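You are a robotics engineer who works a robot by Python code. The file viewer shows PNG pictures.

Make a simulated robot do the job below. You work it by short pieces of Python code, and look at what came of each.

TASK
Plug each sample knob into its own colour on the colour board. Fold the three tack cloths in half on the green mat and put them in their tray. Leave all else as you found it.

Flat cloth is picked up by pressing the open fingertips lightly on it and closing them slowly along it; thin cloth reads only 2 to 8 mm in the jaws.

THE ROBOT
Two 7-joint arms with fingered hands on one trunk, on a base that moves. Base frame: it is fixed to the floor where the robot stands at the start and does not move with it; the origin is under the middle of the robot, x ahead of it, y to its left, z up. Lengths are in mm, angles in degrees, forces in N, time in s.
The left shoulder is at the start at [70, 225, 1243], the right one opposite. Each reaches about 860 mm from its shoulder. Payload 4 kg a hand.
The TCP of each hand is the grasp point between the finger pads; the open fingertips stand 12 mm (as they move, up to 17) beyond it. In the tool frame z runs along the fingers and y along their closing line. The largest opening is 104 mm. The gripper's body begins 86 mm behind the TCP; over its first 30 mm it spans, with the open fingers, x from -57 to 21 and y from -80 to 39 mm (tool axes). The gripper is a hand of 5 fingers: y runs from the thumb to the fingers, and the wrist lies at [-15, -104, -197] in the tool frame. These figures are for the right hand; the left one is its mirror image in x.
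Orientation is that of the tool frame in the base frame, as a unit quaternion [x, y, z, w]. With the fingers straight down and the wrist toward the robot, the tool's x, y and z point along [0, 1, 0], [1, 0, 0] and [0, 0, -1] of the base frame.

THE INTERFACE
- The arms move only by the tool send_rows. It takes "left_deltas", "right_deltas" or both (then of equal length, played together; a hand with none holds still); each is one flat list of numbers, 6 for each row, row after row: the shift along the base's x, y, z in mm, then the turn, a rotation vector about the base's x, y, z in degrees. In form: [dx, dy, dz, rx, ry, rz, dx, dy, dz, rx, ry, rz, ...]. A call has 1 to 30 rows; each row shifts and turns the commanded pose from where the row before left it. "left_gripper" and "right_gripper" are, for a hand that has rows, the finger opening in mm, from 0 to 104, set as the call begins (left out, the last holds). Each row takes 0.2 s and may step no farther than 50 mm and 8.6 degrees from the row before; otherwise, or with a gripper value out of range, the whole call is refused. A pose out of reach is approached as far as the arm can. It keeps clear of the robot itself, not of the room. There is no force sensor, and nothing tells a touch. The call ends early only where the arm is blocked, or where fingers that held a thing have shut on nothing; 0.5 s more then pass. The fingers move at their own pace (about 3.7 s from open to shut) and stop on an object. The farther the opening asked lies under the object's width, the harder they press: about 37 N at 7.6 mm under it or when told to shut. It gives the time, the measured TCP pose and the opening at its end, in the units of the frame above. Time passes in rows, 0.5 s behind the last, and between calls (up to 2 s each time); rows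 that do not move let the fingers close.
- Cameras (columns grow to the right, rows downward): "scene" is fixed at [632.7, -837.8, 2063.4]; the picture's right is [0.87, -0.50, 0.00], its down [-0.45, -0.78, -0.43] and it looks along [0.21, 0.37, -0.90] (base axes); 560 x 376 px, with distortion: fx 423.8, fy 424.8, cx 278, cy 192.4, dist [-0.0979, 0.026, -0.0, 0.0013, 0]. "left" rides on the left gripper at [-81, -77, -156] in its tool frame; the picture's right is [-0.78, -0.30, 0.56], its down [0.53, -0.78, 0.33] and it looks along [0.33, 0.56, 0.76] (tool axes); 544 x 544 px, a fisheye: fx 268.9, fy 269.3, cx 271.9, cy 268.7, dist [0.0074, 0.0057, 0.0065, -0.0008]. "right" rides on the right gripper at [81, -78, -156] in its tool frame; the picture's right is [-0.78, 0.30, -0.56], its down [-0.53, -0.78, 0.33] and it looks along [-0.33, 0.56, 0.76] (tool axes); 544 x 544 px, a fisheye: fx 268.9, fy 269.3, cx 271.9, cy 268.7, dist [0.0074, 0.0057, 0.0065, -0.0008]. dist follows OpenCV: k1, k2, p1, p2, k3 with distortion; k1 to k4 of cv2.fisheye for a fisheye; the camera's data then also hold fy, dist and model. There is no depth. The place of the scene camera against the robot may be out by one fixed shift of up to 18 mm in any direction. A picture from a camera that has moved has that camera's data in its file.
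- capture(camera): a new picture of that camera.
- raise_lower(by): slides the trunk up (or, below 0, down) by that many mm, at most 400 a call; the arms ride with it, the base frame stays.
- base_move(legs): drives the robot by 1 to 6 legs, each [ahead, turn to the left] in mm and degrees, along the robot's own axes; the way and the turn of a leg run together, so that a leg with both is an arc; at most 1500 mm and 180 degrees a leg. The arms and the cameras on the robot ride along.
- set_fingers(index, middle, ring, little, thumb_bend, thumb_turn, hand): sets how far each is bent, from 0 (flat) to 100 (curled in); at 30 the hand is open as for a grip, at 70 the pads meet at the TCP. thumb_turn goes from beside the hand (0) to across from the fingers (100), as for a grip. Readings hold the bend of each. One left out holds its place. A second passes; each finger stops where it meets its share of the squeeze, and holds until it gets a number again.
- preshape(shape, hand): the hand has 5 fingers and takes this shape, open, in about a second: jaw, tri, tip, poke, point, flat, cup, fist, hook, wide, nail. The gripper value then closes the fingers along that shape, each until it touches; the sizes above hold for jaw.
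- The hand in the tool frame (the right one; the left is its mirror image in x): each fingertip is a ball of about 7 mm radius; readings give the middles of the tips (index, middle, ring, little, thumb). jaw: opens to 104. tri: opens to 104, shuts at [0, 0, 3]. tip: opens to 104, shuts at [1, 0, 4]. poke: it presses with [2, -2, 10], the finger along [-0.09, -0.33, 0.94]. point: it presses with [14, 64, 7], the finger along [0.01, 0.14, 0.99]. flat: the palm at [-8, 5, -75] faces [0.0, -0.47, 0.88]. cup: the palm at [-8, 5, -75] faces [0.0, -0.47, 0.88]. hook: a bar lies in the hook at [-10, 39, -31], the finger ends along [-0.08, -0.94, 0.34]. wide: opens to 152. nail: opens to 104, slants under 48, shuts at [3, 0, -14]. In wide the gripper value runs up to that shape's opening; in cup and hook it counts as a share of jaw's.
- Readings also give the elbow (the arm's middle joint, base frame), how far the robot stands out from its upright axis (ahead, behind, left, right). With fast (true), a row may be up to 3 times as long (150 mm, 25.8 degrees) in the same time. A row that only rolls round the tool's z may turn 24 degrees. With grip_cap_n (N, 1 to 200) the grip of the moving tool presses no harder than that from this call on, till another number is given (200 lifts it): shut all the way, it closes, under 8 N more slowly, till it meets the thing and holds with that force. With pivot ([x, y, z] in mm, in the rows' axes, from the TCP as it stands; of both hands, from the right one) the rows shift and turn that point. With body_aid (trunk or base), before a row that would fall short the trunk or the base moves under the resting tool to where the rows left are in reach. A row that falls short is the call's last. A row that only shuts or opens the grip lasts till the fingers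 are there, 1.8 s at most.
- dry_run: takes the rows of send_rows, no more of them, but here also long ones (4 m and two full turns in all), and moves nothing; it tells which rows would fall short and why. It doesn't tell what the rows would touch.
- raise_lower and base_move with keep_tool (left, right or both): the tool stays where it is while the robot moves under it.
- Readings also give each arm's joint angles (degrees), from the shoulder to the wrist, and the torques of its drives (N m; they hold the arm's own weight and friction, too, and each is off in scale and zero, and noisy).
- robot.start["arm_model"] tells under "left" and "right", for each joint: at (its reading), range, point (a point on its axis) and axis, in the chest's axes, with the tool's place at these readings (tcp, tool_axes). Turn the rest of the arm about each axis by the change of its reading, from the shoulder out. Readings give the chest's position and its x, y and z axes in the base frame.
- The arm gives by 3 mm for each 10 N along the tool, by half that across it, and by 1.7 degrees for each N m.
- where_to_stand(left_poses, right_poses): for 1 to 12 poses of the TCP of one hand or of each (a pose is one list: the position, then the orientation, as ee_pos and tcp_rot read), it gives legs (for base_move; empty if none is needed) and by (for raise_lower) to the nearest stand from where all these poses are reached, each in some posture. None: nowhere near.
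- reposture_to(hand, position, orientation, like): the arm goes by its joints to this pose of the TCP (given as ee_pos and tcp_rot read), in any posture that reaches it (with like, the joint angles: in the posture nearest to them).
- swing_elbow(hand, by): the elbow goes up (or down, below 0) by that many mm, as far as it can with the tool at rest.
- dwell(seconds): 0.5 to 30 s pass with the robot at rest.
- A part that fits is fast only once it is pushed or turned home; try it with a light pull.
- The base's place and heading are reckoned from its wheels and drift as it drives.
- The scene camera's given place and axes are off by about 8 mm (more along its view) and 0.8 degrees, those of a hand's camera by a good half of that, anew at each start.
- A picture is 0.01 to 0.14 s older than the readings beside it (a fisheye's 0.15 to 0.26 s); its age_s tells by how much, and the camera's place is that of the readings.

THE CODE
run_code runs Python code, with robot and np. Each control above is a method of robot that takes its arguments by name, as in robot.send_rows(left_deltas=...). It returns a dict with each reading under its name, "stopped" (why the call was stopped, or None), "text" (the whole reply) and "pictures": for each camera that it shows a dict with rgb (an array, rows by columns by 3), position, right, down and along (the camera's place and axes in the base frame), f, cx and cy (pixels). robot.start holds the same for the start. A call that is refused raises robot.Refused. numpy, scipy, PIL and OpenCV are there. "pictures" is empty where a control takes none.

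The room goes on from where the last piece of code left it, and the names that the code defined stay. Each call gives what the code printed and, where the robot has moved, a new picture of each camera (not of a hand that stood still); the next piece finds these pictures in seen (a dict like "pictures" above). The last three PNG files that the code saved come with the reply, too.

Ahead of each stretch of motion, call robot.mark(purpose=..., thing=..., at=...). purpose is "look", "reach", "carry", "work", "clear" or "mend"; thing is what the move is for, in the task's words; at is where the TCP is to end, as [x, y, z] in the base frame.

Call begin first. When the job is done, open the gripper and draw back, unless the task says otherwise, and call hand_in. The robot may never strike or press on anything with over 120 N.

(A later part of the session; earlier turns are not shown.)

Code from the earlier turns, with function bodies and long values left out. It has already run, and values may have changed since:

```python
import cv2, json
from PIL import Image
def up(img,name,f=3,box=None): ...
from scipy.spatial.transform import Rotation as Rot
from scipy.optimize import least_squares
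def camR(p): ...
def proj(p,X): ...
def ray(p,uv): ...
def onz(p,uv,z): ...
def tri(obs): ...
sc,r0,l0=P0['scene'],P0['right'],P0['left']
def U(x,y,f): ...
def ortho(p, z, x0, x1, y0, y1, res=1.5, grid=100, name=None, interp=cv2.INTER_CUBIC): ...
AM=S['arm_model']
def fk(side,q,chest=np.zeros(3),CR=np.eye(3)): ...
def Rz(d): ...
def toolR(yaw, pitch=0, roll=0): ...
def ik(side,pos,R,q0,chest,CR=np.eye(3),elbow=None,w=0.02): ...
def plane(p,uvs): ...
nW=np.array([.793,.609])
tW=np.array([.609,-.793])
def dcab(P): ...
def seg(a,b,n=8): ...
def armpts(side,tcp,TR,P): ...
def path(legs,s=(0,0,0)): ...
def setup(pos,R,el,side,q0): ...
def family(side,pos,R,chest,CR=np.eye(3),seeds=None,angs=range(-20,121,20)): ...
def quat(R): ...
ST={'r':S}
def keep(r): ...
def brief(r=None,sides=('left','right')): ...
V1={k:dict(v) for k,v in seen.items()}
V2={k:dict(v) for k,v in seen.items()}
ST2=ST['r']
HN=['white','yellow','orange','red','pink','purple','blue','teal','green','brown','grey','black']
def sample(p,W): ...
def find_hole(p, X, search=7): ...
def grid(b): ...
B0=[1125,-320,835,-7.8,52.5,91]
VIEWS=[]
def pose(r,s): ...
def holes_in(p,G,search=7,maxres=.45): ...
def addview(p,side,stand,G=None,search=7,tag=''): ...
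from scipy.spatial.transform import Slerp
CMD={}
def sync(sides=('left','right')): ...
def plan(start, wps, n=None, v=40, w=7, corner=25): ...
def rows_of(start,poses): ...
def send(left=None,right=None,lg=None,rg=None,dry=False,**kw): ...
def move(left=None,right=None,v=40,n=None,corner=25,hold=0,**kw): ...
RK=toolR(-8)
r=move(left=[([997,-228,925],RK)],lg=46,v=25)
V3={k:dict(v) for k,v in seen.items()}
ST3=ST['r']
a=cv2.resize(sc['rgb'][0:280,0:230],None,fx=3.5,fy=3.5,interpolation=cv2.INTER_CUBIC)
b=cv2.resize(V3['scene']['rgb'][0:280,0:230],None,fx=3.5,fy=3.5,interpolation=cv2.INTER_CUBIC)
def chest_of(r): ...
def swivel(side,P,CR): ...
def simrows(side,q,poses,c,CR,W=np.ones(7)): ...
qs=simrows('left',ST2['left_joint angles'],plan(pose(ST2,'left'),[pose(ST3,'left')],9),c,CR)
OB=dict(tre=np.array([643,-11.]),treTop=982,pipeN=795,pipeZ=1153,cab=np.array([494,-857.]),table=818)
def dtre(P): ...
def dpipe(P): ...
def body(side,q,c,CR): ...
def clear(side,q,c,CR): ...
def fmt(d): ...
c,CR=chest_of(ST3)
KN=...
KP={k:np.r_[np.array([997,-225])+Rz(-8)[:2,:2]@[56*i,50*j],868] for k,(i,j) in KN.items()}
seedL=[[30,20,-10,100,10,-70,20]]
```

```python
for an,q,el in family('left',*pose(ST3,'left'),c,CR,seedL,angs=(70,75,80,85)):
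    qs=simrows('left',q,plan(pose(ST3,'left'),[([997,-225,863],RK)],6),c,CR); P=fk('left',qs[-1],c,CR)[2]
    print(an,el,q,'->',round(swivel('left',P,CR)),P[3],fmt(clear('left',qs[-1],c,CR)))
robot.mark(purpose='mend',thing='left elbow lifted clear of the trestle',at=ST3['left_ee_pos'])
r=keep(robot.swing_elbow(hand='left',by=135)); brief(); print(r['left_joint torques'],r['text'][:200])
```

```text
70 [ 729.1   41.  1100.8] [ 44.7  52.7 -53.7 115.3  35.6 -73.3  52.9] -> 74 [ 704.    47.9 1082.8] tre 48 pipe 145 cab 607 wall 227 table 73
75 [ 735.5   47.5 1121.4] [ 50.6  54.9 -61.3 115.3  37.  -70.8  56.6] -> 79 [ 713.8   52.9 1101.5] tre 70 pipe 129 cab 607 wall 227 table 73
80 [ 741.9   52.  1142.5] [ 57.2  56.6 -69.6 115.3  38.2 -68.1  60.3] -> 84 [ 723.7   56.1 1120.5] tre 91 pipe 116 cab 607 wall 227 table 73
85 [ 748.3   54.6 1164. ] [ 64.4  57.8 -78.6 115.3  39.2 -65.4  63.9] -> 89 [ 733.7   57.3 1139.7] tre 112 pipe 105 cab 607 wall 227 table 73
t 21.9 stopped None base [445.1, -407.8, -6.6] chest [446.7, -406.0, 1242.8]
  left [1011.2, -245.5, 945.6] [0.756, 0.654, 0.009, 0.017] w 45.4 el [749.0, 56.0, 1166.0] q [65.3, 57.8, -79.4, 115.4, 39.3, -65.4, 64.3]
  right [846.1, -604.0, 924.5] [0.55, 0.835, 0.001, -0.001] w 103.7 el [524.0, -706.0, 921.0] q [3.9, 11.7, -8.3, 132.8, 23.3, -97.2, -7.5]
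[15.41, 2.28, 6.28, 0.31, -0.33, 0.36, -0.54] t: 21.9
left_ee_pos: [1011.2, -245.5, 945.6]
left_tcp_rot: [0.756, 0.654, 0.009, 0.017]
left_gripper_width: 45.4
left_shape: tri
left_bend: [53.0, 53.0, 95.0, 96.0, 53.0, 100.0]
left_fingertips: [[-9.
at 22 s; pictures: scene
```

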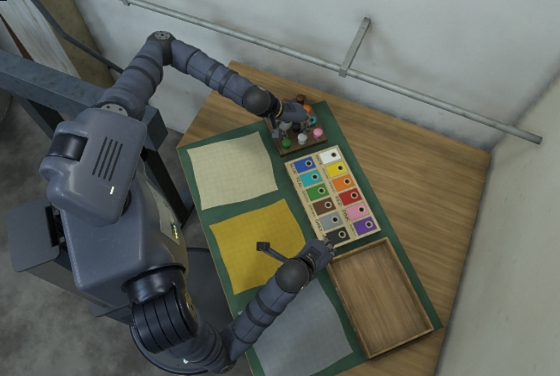

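```python
def check(left=None,right=None,verbose=True):
    c,CR=chest_of(ST['r']); res={}; B={}
    n=len(left if left is not None else right)
    for s,ps in(('left',left),('right',right)):
        q0=ST['r'][s+'_joint angles']
        qs=simrows(s,q0,ps,c,CR) if ps is not None else [np.array(q0)]*n
        B[s]=[body(s,q,c,CR) for q in qs]
        if ps is not None:
            cl=[clear(s,q,c,CR) for q in qs]; m={k:min(x[k] for x in cl) for k in cl[0]}
            rg=np.array(AM[s]['range']); m['lim']=min(min((q-rg[:,0]).min(),(rg[:,1]-q).min()) for q in qs)
            res[s]=m
            if verbose: print(s,fmt(m),'| el',B[s][-1][2][3],'sw',round(swivel(s,B[s][-1][2],CR)))
    res['arms']=min((np.linalg.norm(a[0][:,None]-b[0][None],axis=2)-a[1][:,None]-b[1][None]).min() for a,b in zip(B['left'],B['right']))
    if verbose: print('arms',round(res['arms']))
    return res
MINC=dict(tre=35,pipe=15,cab=35,wall=20,table=15,lim=2)
_send=send
def send(left=None,right=None,dry=False,quiet=False,**kw):
    res=check(left,right,verbose=not quiet)
    bad=[(s,k,round(v)) for s in('left','right') if s in res for k,v in res[s].items() if v<MINC[k]]+([('arms',round(res['arms']))] if res['arms']<15 else [])
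    if dry: print(bad,_send(left,right,dry=True).split('\n')[0]); return
    if bad: raise RuntimeError(f'clearance {bad}')
    return _send(left,right,**kw)
sync()
def corr(p,m,stand=None):
    # m: mount error in camera axes (3 mm, 3 deg); stand: (dx,dy,dyaw) of the odometry frame
    q=dict(p); C=camR(p); pos=p['position']+C.T@m[:3]; C=Rot.from_rotvec(np.radians(m[3:6])).as_matrix()@C
    if stand is not None:
        Z=Rz(stand[2]); o=np.array([450,-400,0]); pos=o+Z@(pos-o)+[stand[0],stand[1],0]; C=C@Z.T
    q['position']=pos; q['right'],q['down'],q['along']=C; return q
MT={'left':np.zeros(6),'right':np.zeros(6)}; BD=np.array([1118,-322,843,-8,52,90.]); REF=3
# fingertip middles seen in the pictures (tool frame, pixel)
TIPS={'left':[],'right':[]}
for k,uv in((1,(393,378)),(2,(292,425)),(4,(742,1180))):
    t,R=pose(ST2,'left'); TIPS['left'].append((V2['left'],t+R@np.array(ST2['left_fingertips'][k]),U(*uv,6)+[180,200]))
for k,uv in((1,(712,352)),(2,(816,400)),(4,(362,1140))):
    t,R=pose(ST2,'right'); TIPS['right'].append((V2['right'],t+R@np.array(ST2['right_fingertips'][k]),U(*uv,6)+[180,200]))
def ba(verbose=True):
    global BD
    vs=[v for v in VIEWS if len(v['holes'])>=2]
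    sts=sorted({v['stand'] for v in vs}-{REF}); n=len(vs)
    def un(x):
        return {'left':x[:6],'right':x[6:12]},x[12:18],{s:x[18+3*i:21+3*i] for i,s in enumerate(sts)},x[18+3*len(sts):].reshape(n,6)
    def f(x,split=False):
        m,b,sd,nz=un(x); G=grid(b); r=[]
        for v,e in zip(vs,nz):
            q=corr(v['p'],m[v['side']]+e,sd.get(v['stand'])); idx=list(v['holes'])
            r.append(((proj(q,G[idx])-np.array([v['holes'][i] for i in idx]))/.2).ravel())
        if split: return r
        for s in m:
            r.append(m[s]/[3,3,3,.35,.35,.35])
            for p,X,uv in TIPS[s]: r.append((proj(corr(p,m[s]),X)[0]-uv)/1.2)
        for s in sts: r.append(sd[s]/([1.5,1.5,.3] if s==2 and REF==3 else [6,6,.8]))
        r.append((nz/[.5,.5,.5,.12,.12,.12]).ravel())
        return np.concatenate(r)
    x0=np.r_[MT['left'],MT['right'],BD,np.zeros(3*len(sts)+6*n)]
    s=least_squares(f,x0,loss='soft_l1',f_scale=2); m,b,sd,nz=un(s.x); MT.update(m); BD=b
    sg=np.sqrt(np.diag(np.linalg.inv(s.jac.T@s.jac)))
    for v,e in zip(vs,nz): v['cal']=corr(v['p'],m[v['side']]+e,sd.get(v['stand']))
    if verbose:
        with np.printoptions(precision=2):
            print('L',m['left'],'+-',sg[:6]);print('R',m['right'],'+-',sg[6:12]);print('board',b,'+-',sg[12:18]);print(sd)
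            print('rms px',np.array([np.sqrt((r**2).mean())*.2 for r in f(s.x,True)]))
    return nz
pl3=robot.capture(camera='left')['pictures']['left']; pr3=robot.capture(camera='right')['pictures']['right']
vl3=addview(pl3,'left',3,grid(BD),10); vr3=addview(pr3,'right',3,grid(BD),12); print(len(vl3['holes']),len(vr3['holes']))
ba();
up(pl3['rgb'],'a.png',7,(180,240,360,440))
```

```text
11 11
L [-0.58  1.52  3.01  0.05  0.08  0.12] +- [0.67 0.68 1.18 0.14 0.14 0.14]
R [-0.17  4.72 -1.46  0.14 -0.44  0.2 ] +- [0.71 0.83 1.22 0.13 0.13 0.13]
board [1121.94 -323.71  837.7    -7.94   52.19   90.57] +- [1.53 0.97 1.69 0.16 0.19 0.38]
{1: array([-3.24,  0.37, -0.12]), 2: array([ 1.14,  0.1 , -0.06])}
rms px [0.05 0.09 0.05 0.08 0.03 0.05]
at 22 s; pictures: a.png
```

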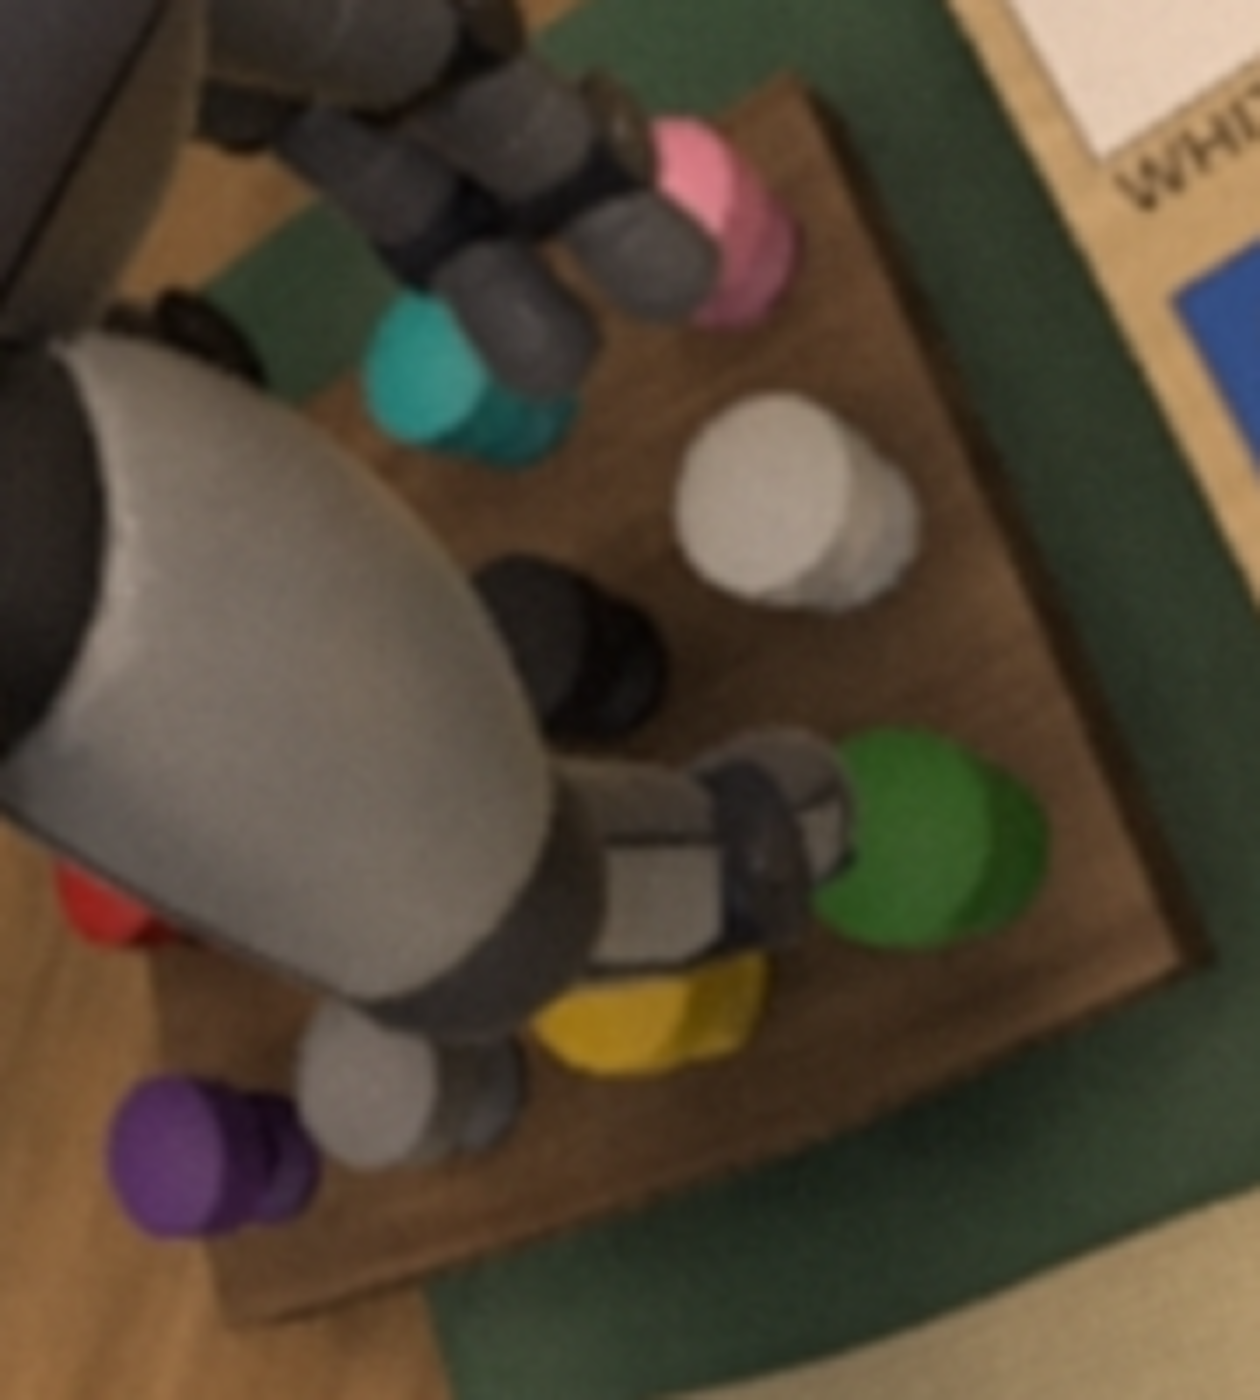

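```python
def circ(c,r,n=72,ax=None):
    a=np.linspace(0,2*np.pi,n,endpoint=False); P=np.stack([r*np.cos(a),r*np.sin(a),np.zeros(n)],1)
    if ax is not None: P=P@Rot.align_vectors([ax],[[0,0,1]])[0].as_matrix().T
    return np.array(c)+P
def overlay(p,curves,box,f,cols=None):
    im=cv2.resize(np.ascontiguousarray(p['rgb'][box[1]:box[3],box[0]:box[2]]),None,fx=f,fy=f,interpolation=cv2.INTER_CUBIC)
    for i,cu in enumerate(curves):
        uv=(proj(p,cu)-box[:2]+.5)*f-.5
        cv2.polylines(im,[np.round(uv*16).astype(np.int32)],True,(0,255,255) if cols is None else cols[i],1,cv2.LINE_AA,4)
    return im
C_={i:v['cal'] for i,v in enumerate(VIEWS)}  # L1 R1 L2 R2 L3 R3
print('green',tri([(C_[2],U(580,1195,5)+[200,170]),(C_[3],U(490,472,9)+[105,0]),(C_[1],U(655,533,11)+[175,10]),(C_[4],U(895,838,7)+[180,240])]))
print('white',tri([(C_[2],U(514,1000,5)+[200,170]),(C_[3],U(766,487,9)+[105,0]),(C_[1],U(883,573,11)+[175,10]),(C_[4],U(764,498,7)+[180,240])]))
print('pink',tri([(C_[2],U(453,825,5)+[200,170]),(C_[3],U(1001,512,9)+[105,0]),(C_[1],U(1080,613,11)+[175,10])]))
print('purple',tri([(C_[2],U(175,1315,5)+[200,170]),(C_[3],U(275,123,9)+[105,0]),(C_[1],U(313,137,11)+[175,10]),(C_[4],U(168,1158,7)+[180,240])]))
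print('rack top corner',tri([(C_[2],U(722,1250,5)+[200,170]),(C_[3],U(343,660,9)+[105,0]),(C_[1],U(520,700,11)+[175,10]),(C_[4],U(1180,960,7)+[180,240])]))
print('cloth corner',tri([(C_[2],U(1164,1262,5)+[200,170]),(C_[4],[469.5,372.5]),(C_[3],[128.5,133]),(C_[0],[382,320.5])]))
```

```text
green (array([ 999.4, -220.7,  863.4]), [array([0. , 0.2]), array([0.2, 0. ]), array([0.1, 0.1]), array([-0.2,  0.3])])
white (array([1055.9, -228.3,  863.7]), [array([-0.2,  0.7]), array([0. , 0.2]), array([0.1, 0.1]), array([-0.2, -0.6])])
pink (array([1110.5, -236.2,  864.6]), [array([-0.1,  0.3]), array([0.2, 0.1]), array([-0.,  0.])])
purple (array([1020.4,  -72.4,  864. ]), [array([-0.4,  0.4]), array([-0.3,  0.3]), array([0.4, 0.1]), array([ 0.1, -0.1])])
rack top corner (array([ 968.6, -239.6,  838. ]), [array([0.2, 0.1]), array([-0.2, -0.2]), array([0.1, 0.3]), array([-0.5, -0.1])])
cloth corner (array([ 902.7, -337.7,  815.8]), [array([0.3, 0. ]), array([-0. , -0.8]), array([-1.1,  0. ]), array([-0.4, -0.5])])
at 22 s; pictures: none, as the robot has not moved
```

```python
RACK=np.array([999.4,-220.7,-8.0,56.2,50.0])
def rackpos(k,z=864): i,j=KN[k]; return np.r_[RACK[:2]+Rz(RACK[2])[:2,:2]@[RACK[3]*i,RACK[4]*j],z]
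def knobcurves(c,ax=(0,0,1),prof=((0,14.5),(-12,14.5),(-23,12.5),(-26,12.5))):
    ax=np.array(ax,float); return [circ(np.array(c)+ax*h,r,ax=ax) for h,r in prof]
cv=[x for k in('green','white','pink','purple','brown') for x in knobcurves(rackpos(k))]
Image.fromarray(overlay(C_[1],cv,np.array((175,10,295,95)),12)).save('a.png')
Image.fromarray(overlay(C_[3],cv,np.array((115,0,235,85)),12)).save('b.png')
Image.fromarray(overlay(C_[4],cv,np.array((185,245,345,430)),7)).save('c.png')
```

```text
at 22 s; pictures: a.png, b.png, c.png
```

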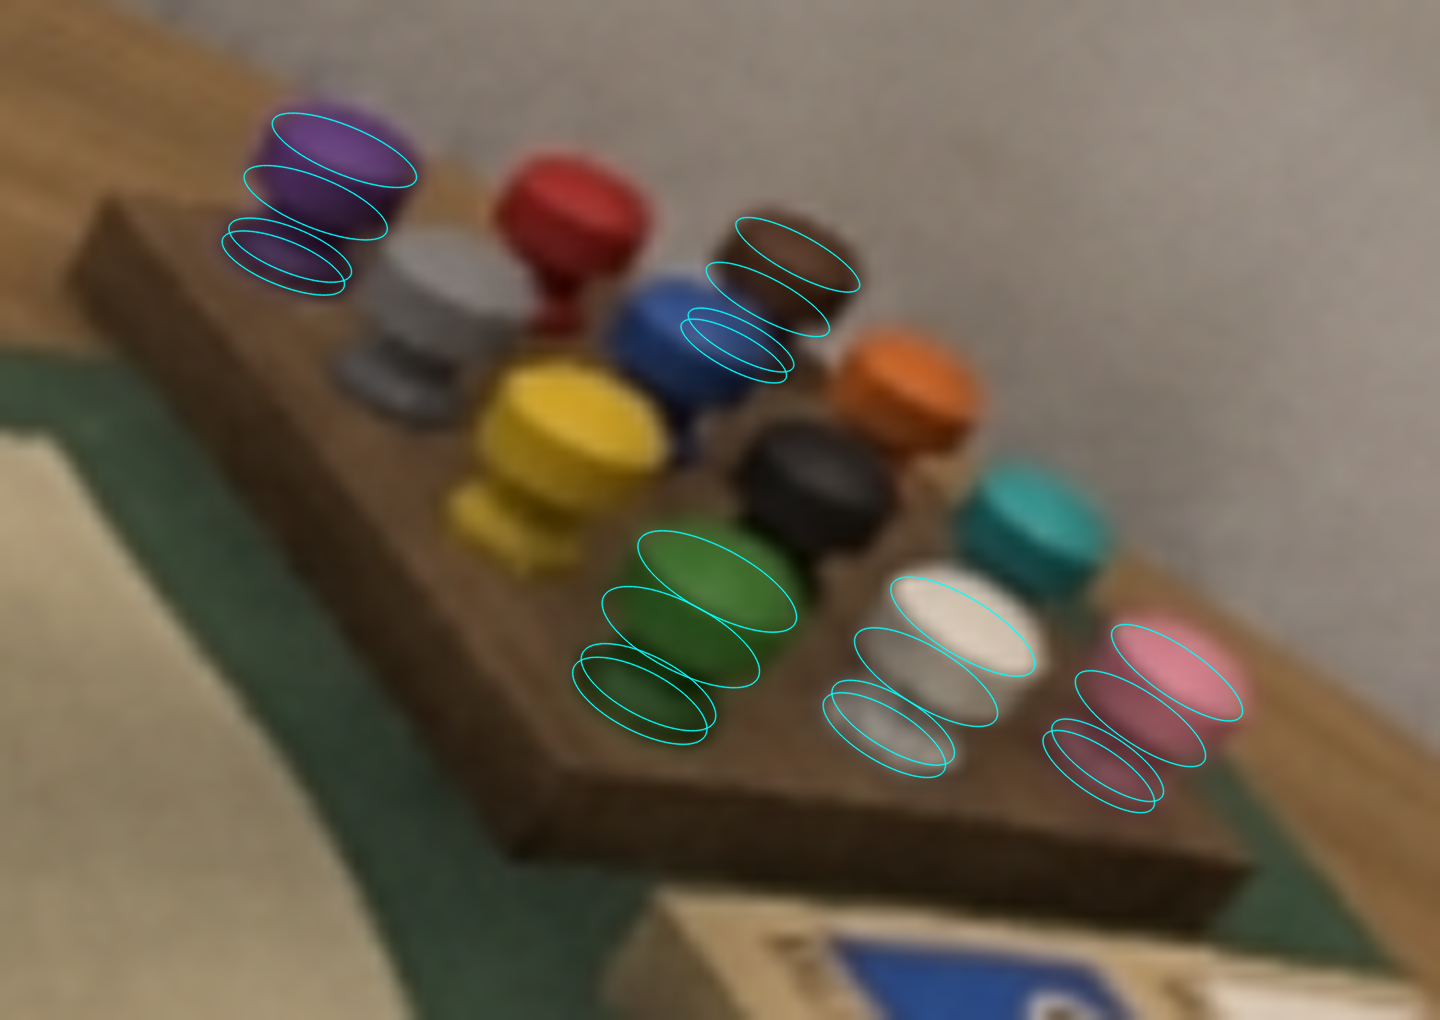

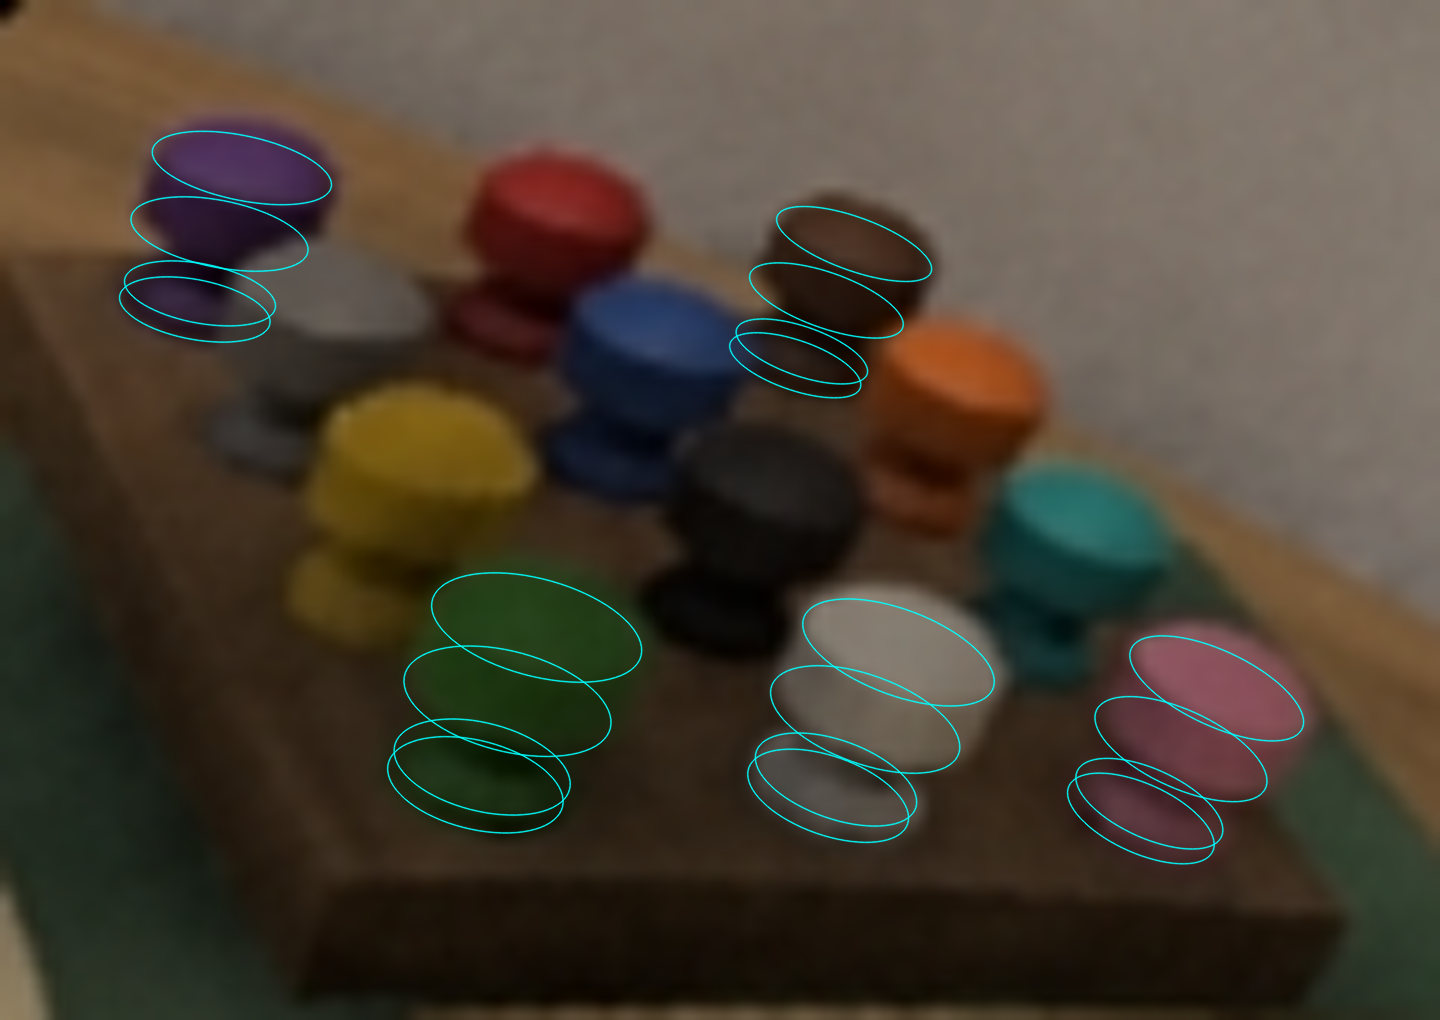

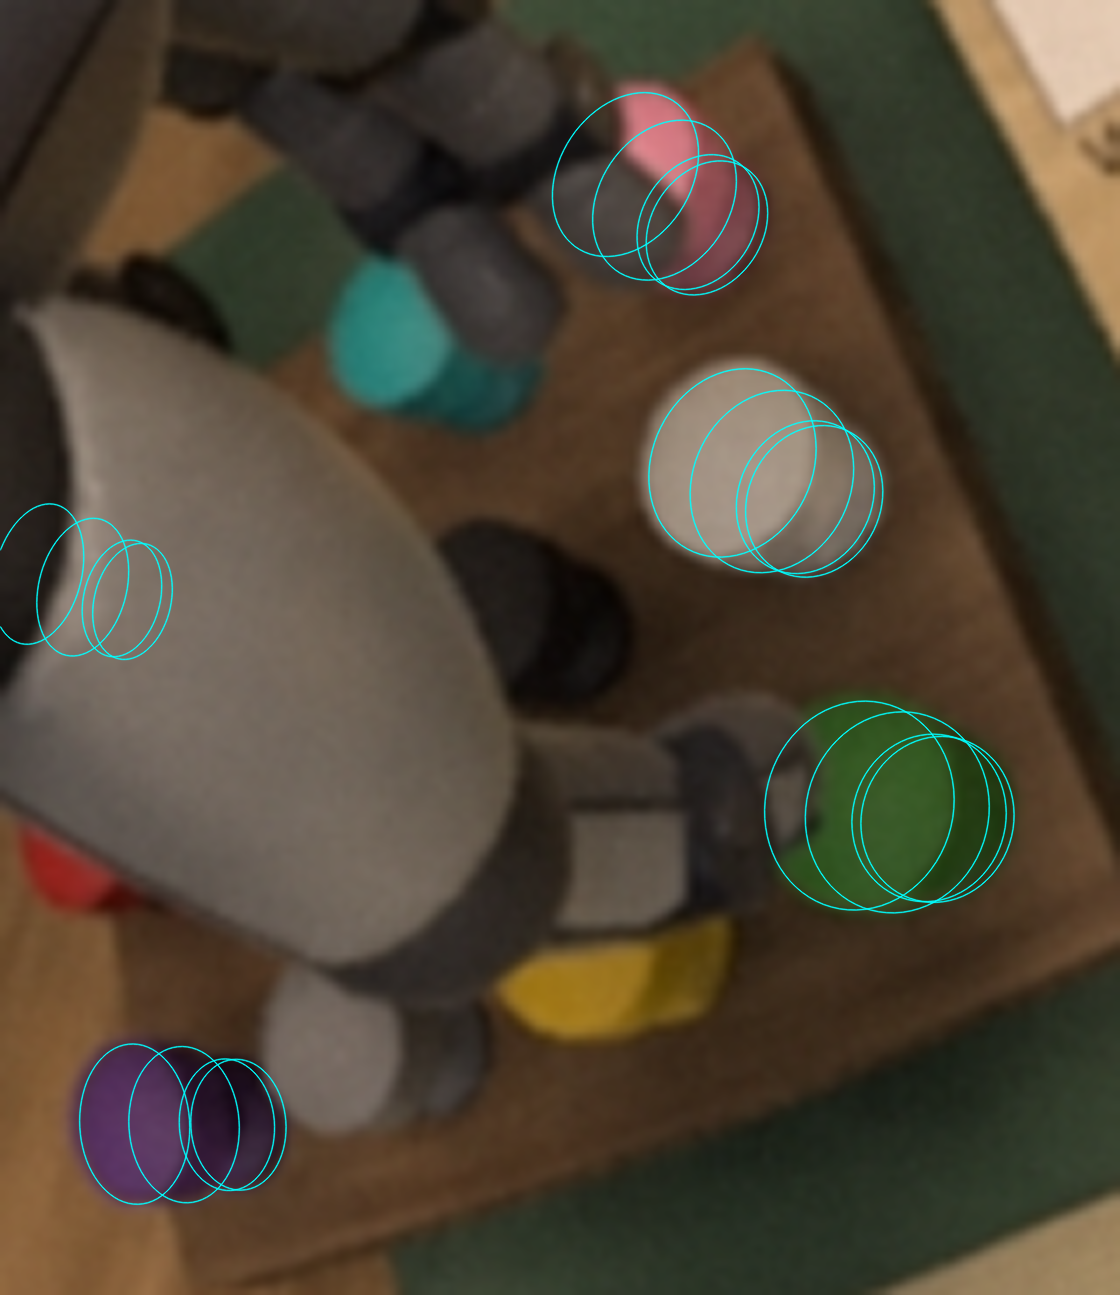

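```python
c,CR=chest_of(ST['r']); G=grid(BD)
qLs=[simrows('left',ST['r']['left_joint angles'],plan(CMD['left'],[(G[i]+[0,0,dz],RK)],12),c,CR)[-1] for i in(4,5,10,11) for dz in(25,75)]
BL=[body('left',q,c,CR) for q in qLs]
def virt(side,pos,R):
    p=dict(V2[side]); t,T=pose(ST2,side); p['position']=np.array(pos)+R@T.T@(p['position']-t); C=camR(p)@T@R.T; p['right'],p['down'],p['along']=C; return p
for pos,R in(([930,-760,900],toolR(35,30)),([930,-770,900],toolR(20,30)),([920,-780,915],toolR(15,15)),([900,-770,925],toolR(25)),([930,-800,905],toolR(10,30)),([900,-790,900],toolR(20,30,-15))):
    ps=plan(CMD['right'],[(pos,R)]); print(pos); res=check(None,ps)
    q=simrows('right',ST['r']['right_joint angles'],ps,c,CR)[-1]; b=body('right',q,c,CR)
    print('   arms',round(min((np.linalg.norm(a[0][:,None]-b[0][None],axis=2)-a[1][:,None]-b[1][None]).min() for a in BL)),'cam',virt('right',pos,R)['position'],proj(virt('right',pos,R),G[[0,5,6,11]]).round().tolist())
```

```text
[930, -760, 900]
right tre 546 pipe 444 cab 30 wall 205 table 43 lim 13 | el [ 506.6 -765.6  938.5] sw 22
arms 270
   arms 73 cam [ 764.4 -776.2  995.5] [[156.0, 142.0], [213.0, 222.0], [119.0, 129.0], [165.0, 214.0]]
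[930, -770, 900]
right tre 539 pipe 444 cab 45 wall 196 table 42 lim 12 | el [ 477.  -747.6  931.4] sw 22
arms 263
   arms 88 cam [ 765.8 -742.8  995.5] [[100.0, 118.0], [173.0, 201.0], [58.0, 109.0], [123.0, 201.0]]
[920, -780, 915]
right tre 539 pipe 444 cab 38 wall 187 table 42 lim 12 | el [ 511.6 -758.6  936. ] sw 20
arms 260
   arms 91 cam [ 787.5 -730.9 1044.8] [[101.0, 77.0], [177.0, 165.0], [55.0, 77.0], [123.0, 175.0]]
[900, -770, 925]
right tre 543 pipe 445 cab 31 wall 209 table 44 lim 13 | el [ 553.8 -785.8  954.4] sw 22
arms 261
   arms 72 cam [ 795.  -728.8 1080.2] [[178.0, 50.0], [240.0, 146.0], [132.0, 47.0], [186.0, 152.0]]
[930, -800, 905]
right tre 540 pipe 446 cab 47 wall 171 table 42 lim 12 | el [ 470.  -741.5  929.6] sw 22
arms 263
   arms 118 cam [ 773.1 -744.7 1000.5] [[50.0, 102.0], [130.0, 182.0], [5.0, 97.0], [77.0, 188.0]]
[900, -790, 900]
right tre 537 pipe 447 cab 17 wall 216 table 42 lim 11 | el [ 422.1 -770.8  947.9] sw 34
arms 265
   arms 97 cam [ 728.3 -742.2  971.1] [[129.0, 73.0], [182.0, 168.0], [94.0, 52.0], [141.0, 153.0]]
at 22 s; pictures: none, as the robot has not moved
```

```python
out=[]
for x in(900,960,1020):
  for y in(-740,-780):
    for yaw,pit in((0,30),(15,30),(30,30),(5,15),(20,15)):
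        pos=[x,y,920];R=toolR(yaw,pit); ps=plan(CMD['right'],[(pos,R)],5)
        qs=simrows('right',ST['r']['right_joint angles'],ps,c,CR); b=body('right',qs[-1],c,CR)
        cb=min(clear('right',q,c,CR)['cab'] for q in qs); ar=min((np.linalg.norm(a[0][:,None]-b[0][None],axis=2)-a[1][:,None]-b[1][None]).min() for a in BL)
        out.append((round(min(cb,ar)),pos,yaw,pit,round(cb),round(ar),b[2][3].round().tolist(),proj(virt('right',pos,R),G[[0,6,11]]).round().tolist()))
for o in sorted(out,reverse=True)[:10]: print(o)
```

```text
(75, [900, -780, 920], 0, 30, 75, 93, [436.0, -707.0, 924.0], [[21.0, 106.0], [-26.0, 106.0], [72.0, 204.0]])
(60, [900, -740, 920], 15, 30, 60, 61, [441.0, -727.0, 928.0], [[96.0, 130.0], [55.0, 124.0], [136.0, 224.0]])
(59, [960, -780, 920], 0, 30, 79, 59, [496.0, -713.0, 921.0], [[-7.0, 108.0], [-63.0, 111.0], [36.0, 225.0]])
(58, [1020, -780, 920], 15, 30, 65, 58, [563.0, -748.0, 940.0], [[33.0, 116.0], [-20.0, 111.0], [34.0, 227.0]])
(57, [1020, -780, 920], 30, 30, 57, 90, [589.0, -769.0, 956.0], [[94.0, 130.0], [50.0, 119.0], [77.0, 215.0]])
(56, [900, -740, 920], 0, 30, 86, 56, [431.0, -688.0, 922.0], [[35.0, 116.0], [-13.0, 117.0], [99.0, 223.0]])
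(56, [900, -780, 920], 5, 15, 56, 90, [490.0, -739.0, 928.0], [[64.0, 74.0], [16.0, 79.0], [104.0, 176.0]])
(53, [1020, -780, 920], 20, 15, 71, 53, [608.0, -766.0, 962.0], [[75.0, 84.0], [22.0, 84.0], [64.0, 202.0]])
(52, [1020, -740, 920], 30, 30, 66, 52, [582.0, -753.0, 947.0], [[101.0, 140.0], [55.0, 129.0], [91.0, 241.0]])
(52, [900, -740, 920], 5, 15, 73, 52, [488.0, -722.0, 923.0], [[77.0, 83.0], [28.0, 89.0], [129.0, 195.0]])
at 22 s; pictures: none, as the robot has not moved
```

```python
robot.mark(purpose='reach',thing='green sample knob',at=[999,-220,890])
g=rackpos('green',890)
r=move(left=[(g,RK)],right=[([900,-742,920],toolR(15,30))],lg=43,v=30)
brief()
def snap(stand=3,right=True,tag=''):
    o=[]
    for s in(('left','right') if right else ('left',)):
        p=robot.capture(camera=s)['pictures'][s]
        Gp=grid(BD); pc=corr(p,MT[s]); hs={}
        for i,X in enumerate(Gp):
            if HN[i] in DONE: continue
            h=find_hole(pc,X,3)
            if h and h[2]<(.3 if s=='left' else .5) and 6<h[1]<7.8 and h[3]>45 and np.linalg.norm(h[0]-X)<3.5: hs[i]=proj(pc,h[0])[0]
        v=dict(p=p,side=s,stand=stand,holes=hs,tag=tag,cal=pc,st=ST['r']); o.append(v)
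    return o
DONE=set()
vl,vr=snap(); VIEWS+= [vl,vr]; print(len(vl['holes']),len(vr['holes'])); ba()
PROF=((0,15.5),(-11,15.5),(-23,13),(-26,13))
cv=[x for k in('green','white','yellow') for x in knobcurves(rackpos(k),prof=PROF)]
Image.fromarray(overlay(vl['cal'],cv,np.array((220,230,360,400)),7)).save('a.png')
up(vr['p']['rgb'],'b.png',4,(0,20,300,280))
```

```text
left tre 124 pipe 94 cab 608 wall 223 table 100 lim 29 | el [ 733.3   63.8 1152.9] sw 89
right tre 535 pipe 444 cab 59 wall 236 table 41 lim 11 | el [ 441.4 -727.6  928.5] sw 22
arms 262
t 23.9 stopped None base [445.1, -407.8, -6.6] chest [446.5, -405.9, 1243.4]
  left [999.6, -220.3, 889.5] [0.754, 0.657, 0.002, 0.0] w 43.9 el [734.0, 63.0, 1154.0] q [60.1, 59.7, -82.7, 112.6, 34.8, -59.3, 65.6]
  right [899.4, -742.8, 920.4] [0.588, 0.766, 0.205, 0.158] w 103.7 el [440.0, -730.0, 930.0] q [-10.5, 16.2, 17.9, 120.8, 53.0, -54.6, -32.5]
10 2
L [-0.73  1.24  2.49  0.13  0.05  0.14] +- [0.62 0.6  1.07 0.12 0.12 0.12]
R [-0.07  4.84 -1.71  0.11 -0.44  0.26] +- [0.69 0.78 1.14 0.12 0.12 0.12]
board [1121.08 -323.75  838.55   -7.87   52.1    90.39] +- [1.21 0.83 1.33 0.14 0.14 0.3 ]
{1: array([-2.97,  0.17, -0.1 ]), 2: array([ 1.27,  0.04, -0.05])}
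rms px [0.04 0.09 0.05 0.08 0.03 0.05 0.03 0.05]
at 24 s; pictures: scene, right, left, a.png, b.png
```

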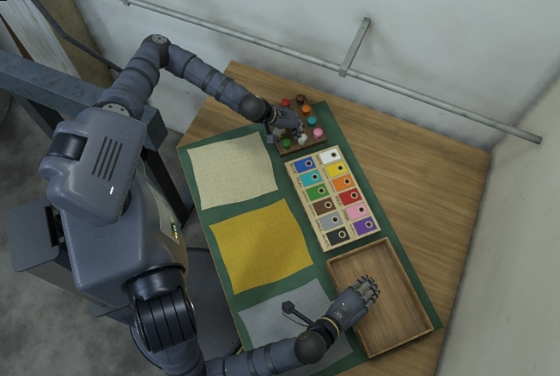

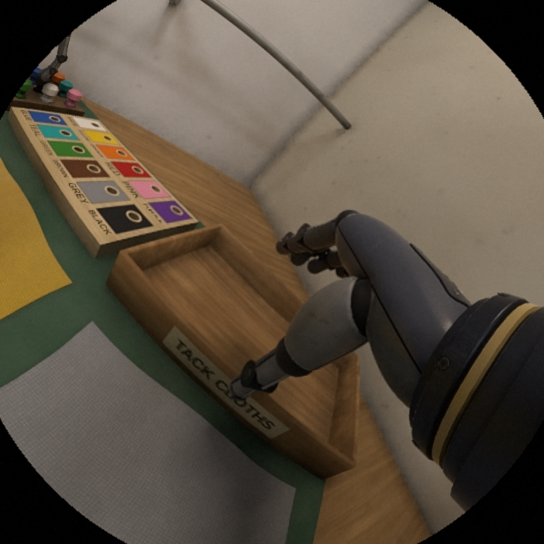

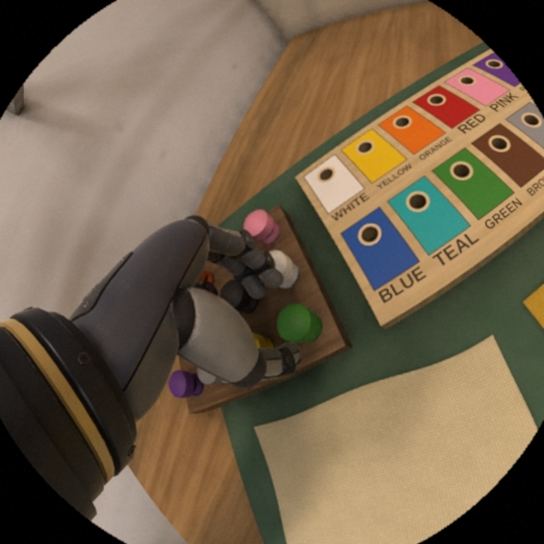

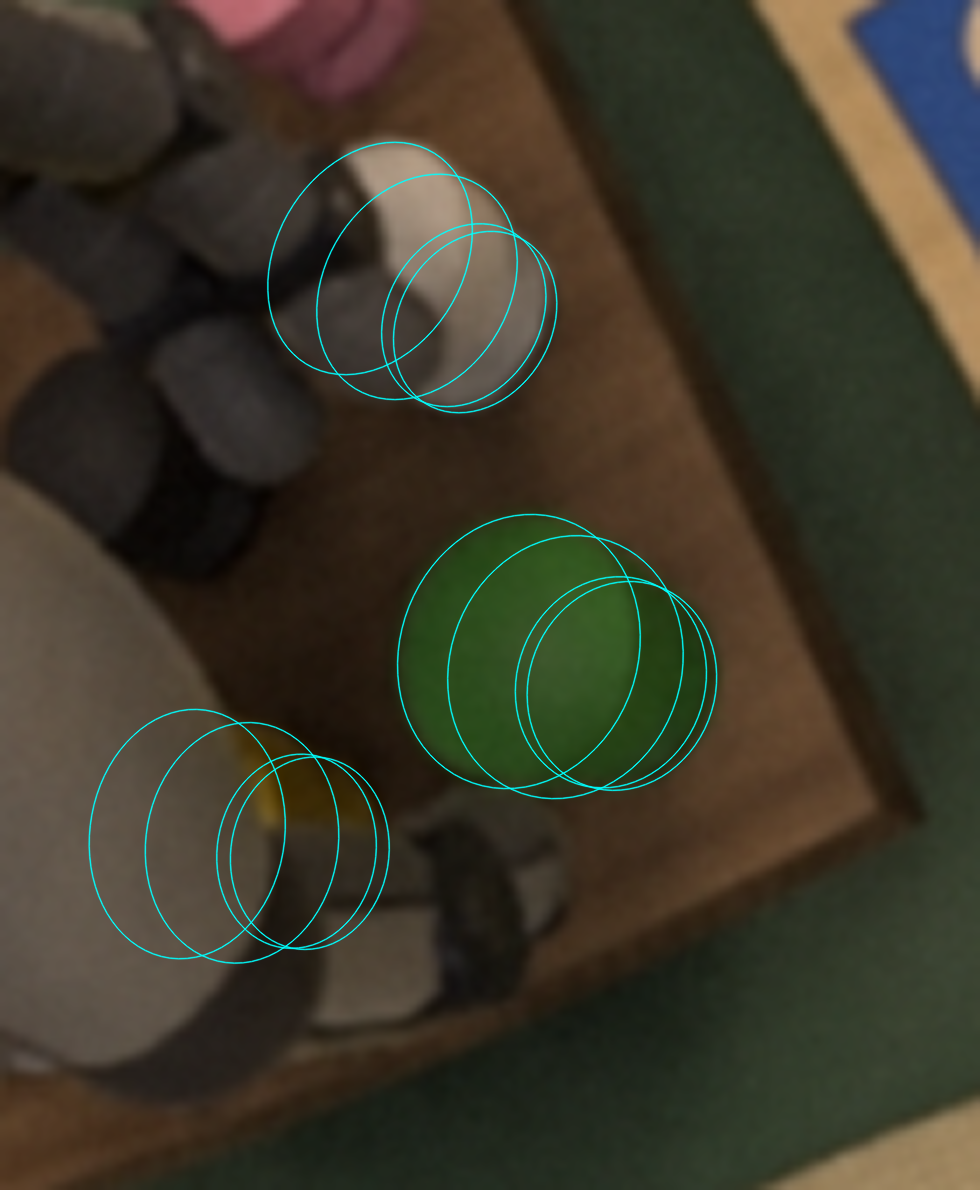

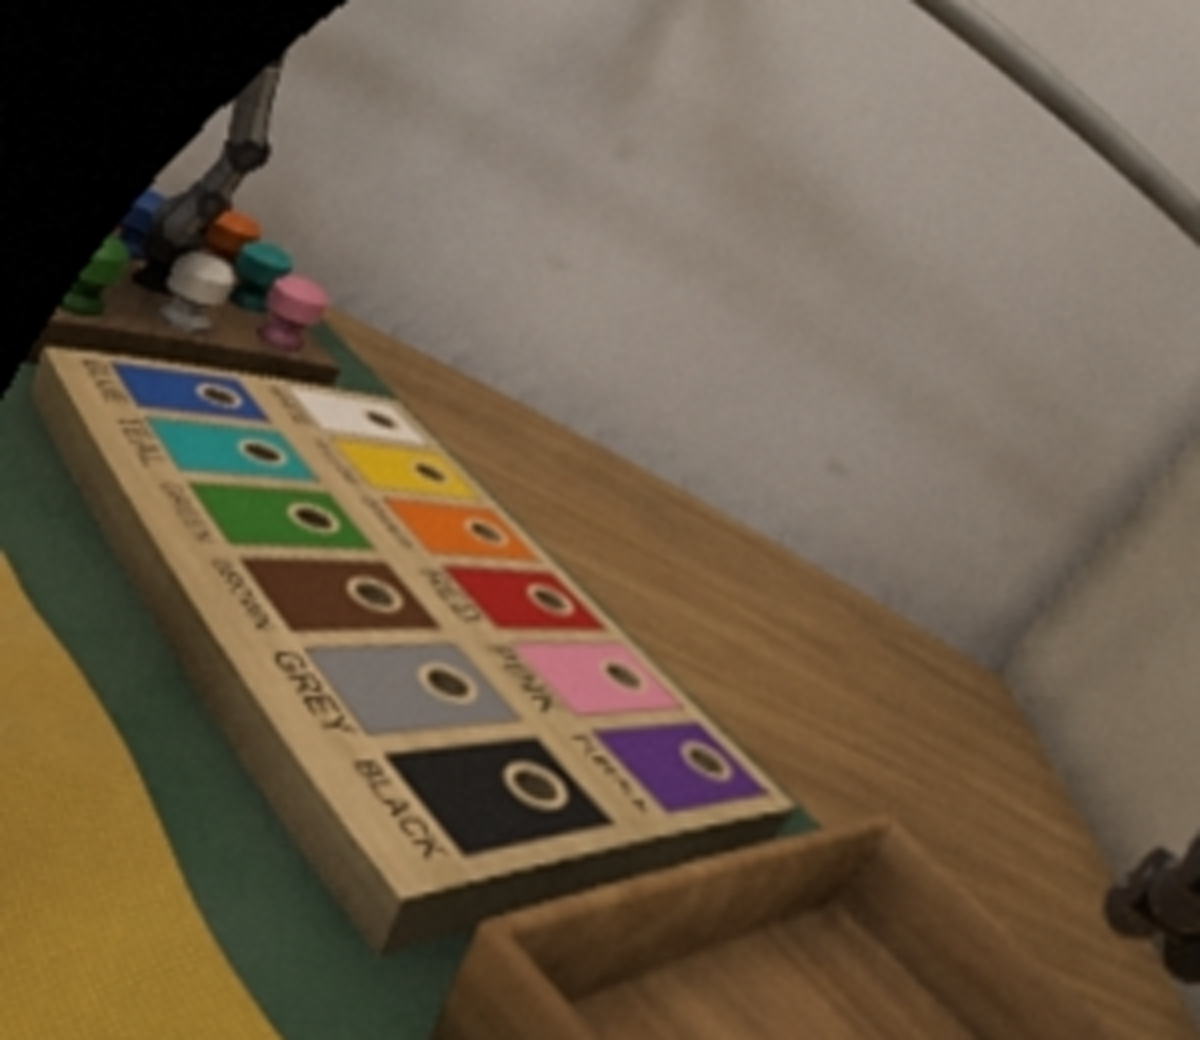

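```python
robot.mark(purpose='reach',thing='green sample knob',at=rackpos('green',864).round().tolist())
move(left=[(rackpos('green',864)+[-.3,.3,0],RK)],n=3,quiet=True)
r=send(left=[CMD['left']],lg=18,quiet=True); brief(sides=['left']); print(r['left_fingertips'],r['left_bend'],r['left_joint torques'])
vl,vr=snap()
def look(vl,vr,curves,c3,name='a.png',hl=55,hr=32):
    ims=[]
    for v,h in((vl,hl),(vr,hr)):
        uv=proj(v['cal'],c3)[0].round().astype(int); x0=int(np.clip(uv[0]-h,0,544-2*h)); y0=int(np.clip(uv[1]-h,0,544-2*h))
        im=overlay(v['cal'],curves,np.array([x0,y0,x0+2*h,y0+2*h]),int(np.ceil(700/(2*h)))); ims.append(cv2.resize(im,(700,700),interpolation=cv2.INTER_AREA))
    Image.fromarray(np.hstack(ims)).save(name)
look(vl,vr,knobcurves(rackpos('green',864.5),prof=PROF),rackpos('green',855))
```

```text
t 25.9 stopped None base [445.1, -407.8, -6.6] chest [446.3, -405.8, 1243.4]
  left [998.3, -219.6, 863.7] [0.754, 0.657, 0.001, -0.001] w 19.4 el [733.0, 60.0, 1143.0] q [57.2, 58.5, -83.2, 110.3, 31.5, -57.0, 66.8]
[[-10.5, 18.7, 4.5], [10.3, 14.7, 2.9], [25.2, -7.0, -60.1], [35.5, -8.0, -66.3], [-0.6, -17.5, 1.9]] [60.0, 65.0, 98.0, 100.0, 61.0, 100.0] [16.25, 2.88, 6.12, 0.6, -0.45, 0.64, -0.46]
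at 26 s; pictures: scene, left, a.png
```

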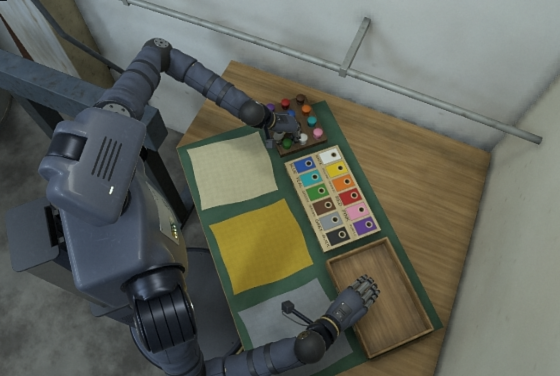

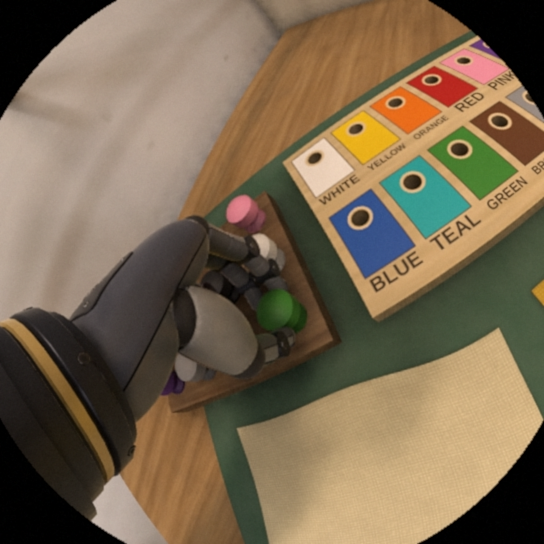

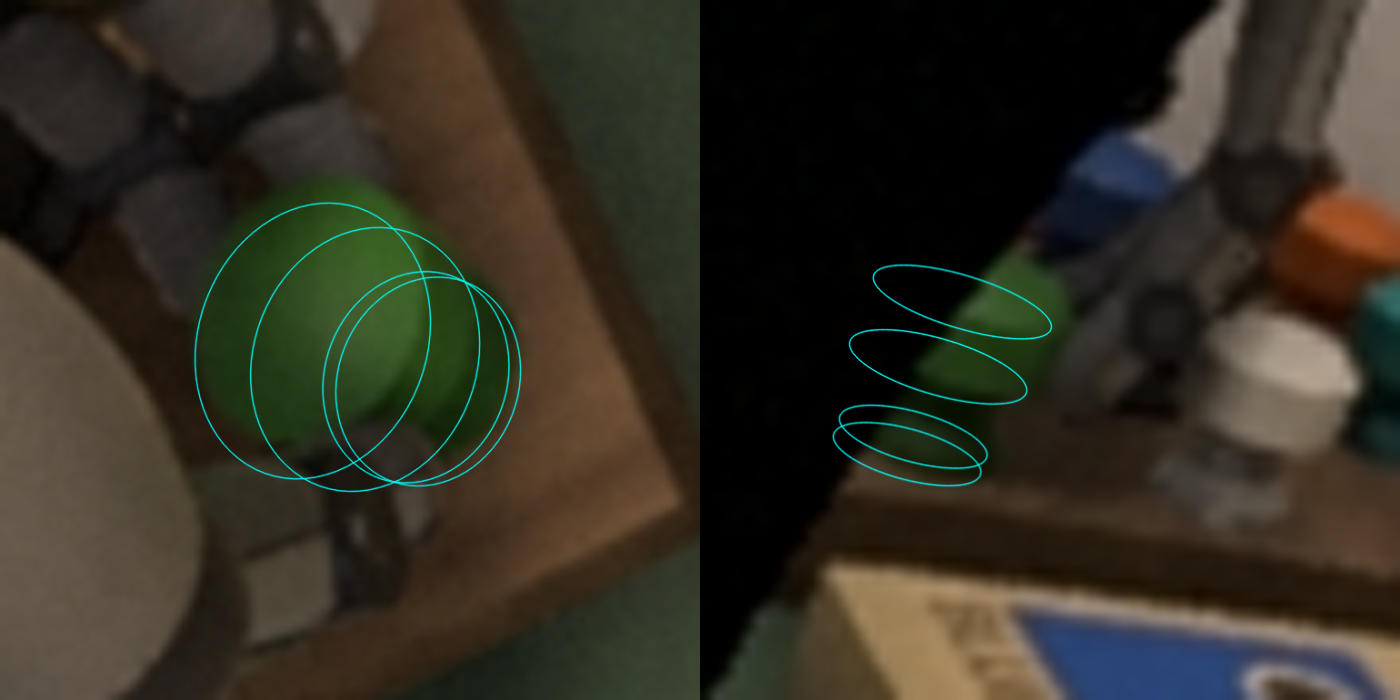

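```python
def enh(img,g=0.6): return (255*(img/255.)**g).astype(np.uint8)
t,R=pose(ST['r'],'left')
tipsW=[t+R@np.array(f) for f in ST['r']['left_fingertips']]
def ball(p,X,r=7):
    d=X-p['position']; return circ(X,r,ax=d/np.linalg.norm(d))
pe=dict(vl['cal']); pe['rgb']=enh(pe['rgb'])
a=overlay(pe,[],np.array([225,255,325,375]),8)
b=overlay(pe,[ball(pe,tipsW[i]) for i in(0,1,4)]+knobcurves(rackpos('green',864.5)+[3,0,0],prof=PROF),np.array([225,255,325,375]),8)
Image.fromarray(np.hstack([a,b])).save('a.png')
pe=dict(vr['cal']); pe['rgb']=enh(pe['rgb'])
a=overlay(pe,[],np.array([0,55,90,125]),9)
b=overlay(pe,[ball(pe,tipsW[i]) for i in(0,1,4)]+[x for k in('white','pink') for x in knobcurves(rackpos(k,864.5),prof=PROF)],np.array([0,55,90,125]),9)
Image.fromarray(np.hstack([a,b])).save('b.png')
pe=dict(vl['cal'])
Image.fromarray(overlay(pe,[x for k in('white','pink','purple') for x in knobcurves(rackpos(k,864.5),prof=PROF)]+[circ([968.4,-239.4,838.5],1)],np.array([150,180,350,420]),5)).save('c.png')
```

```text
at 26 s; pictures: a.png, b.png, c.png
```

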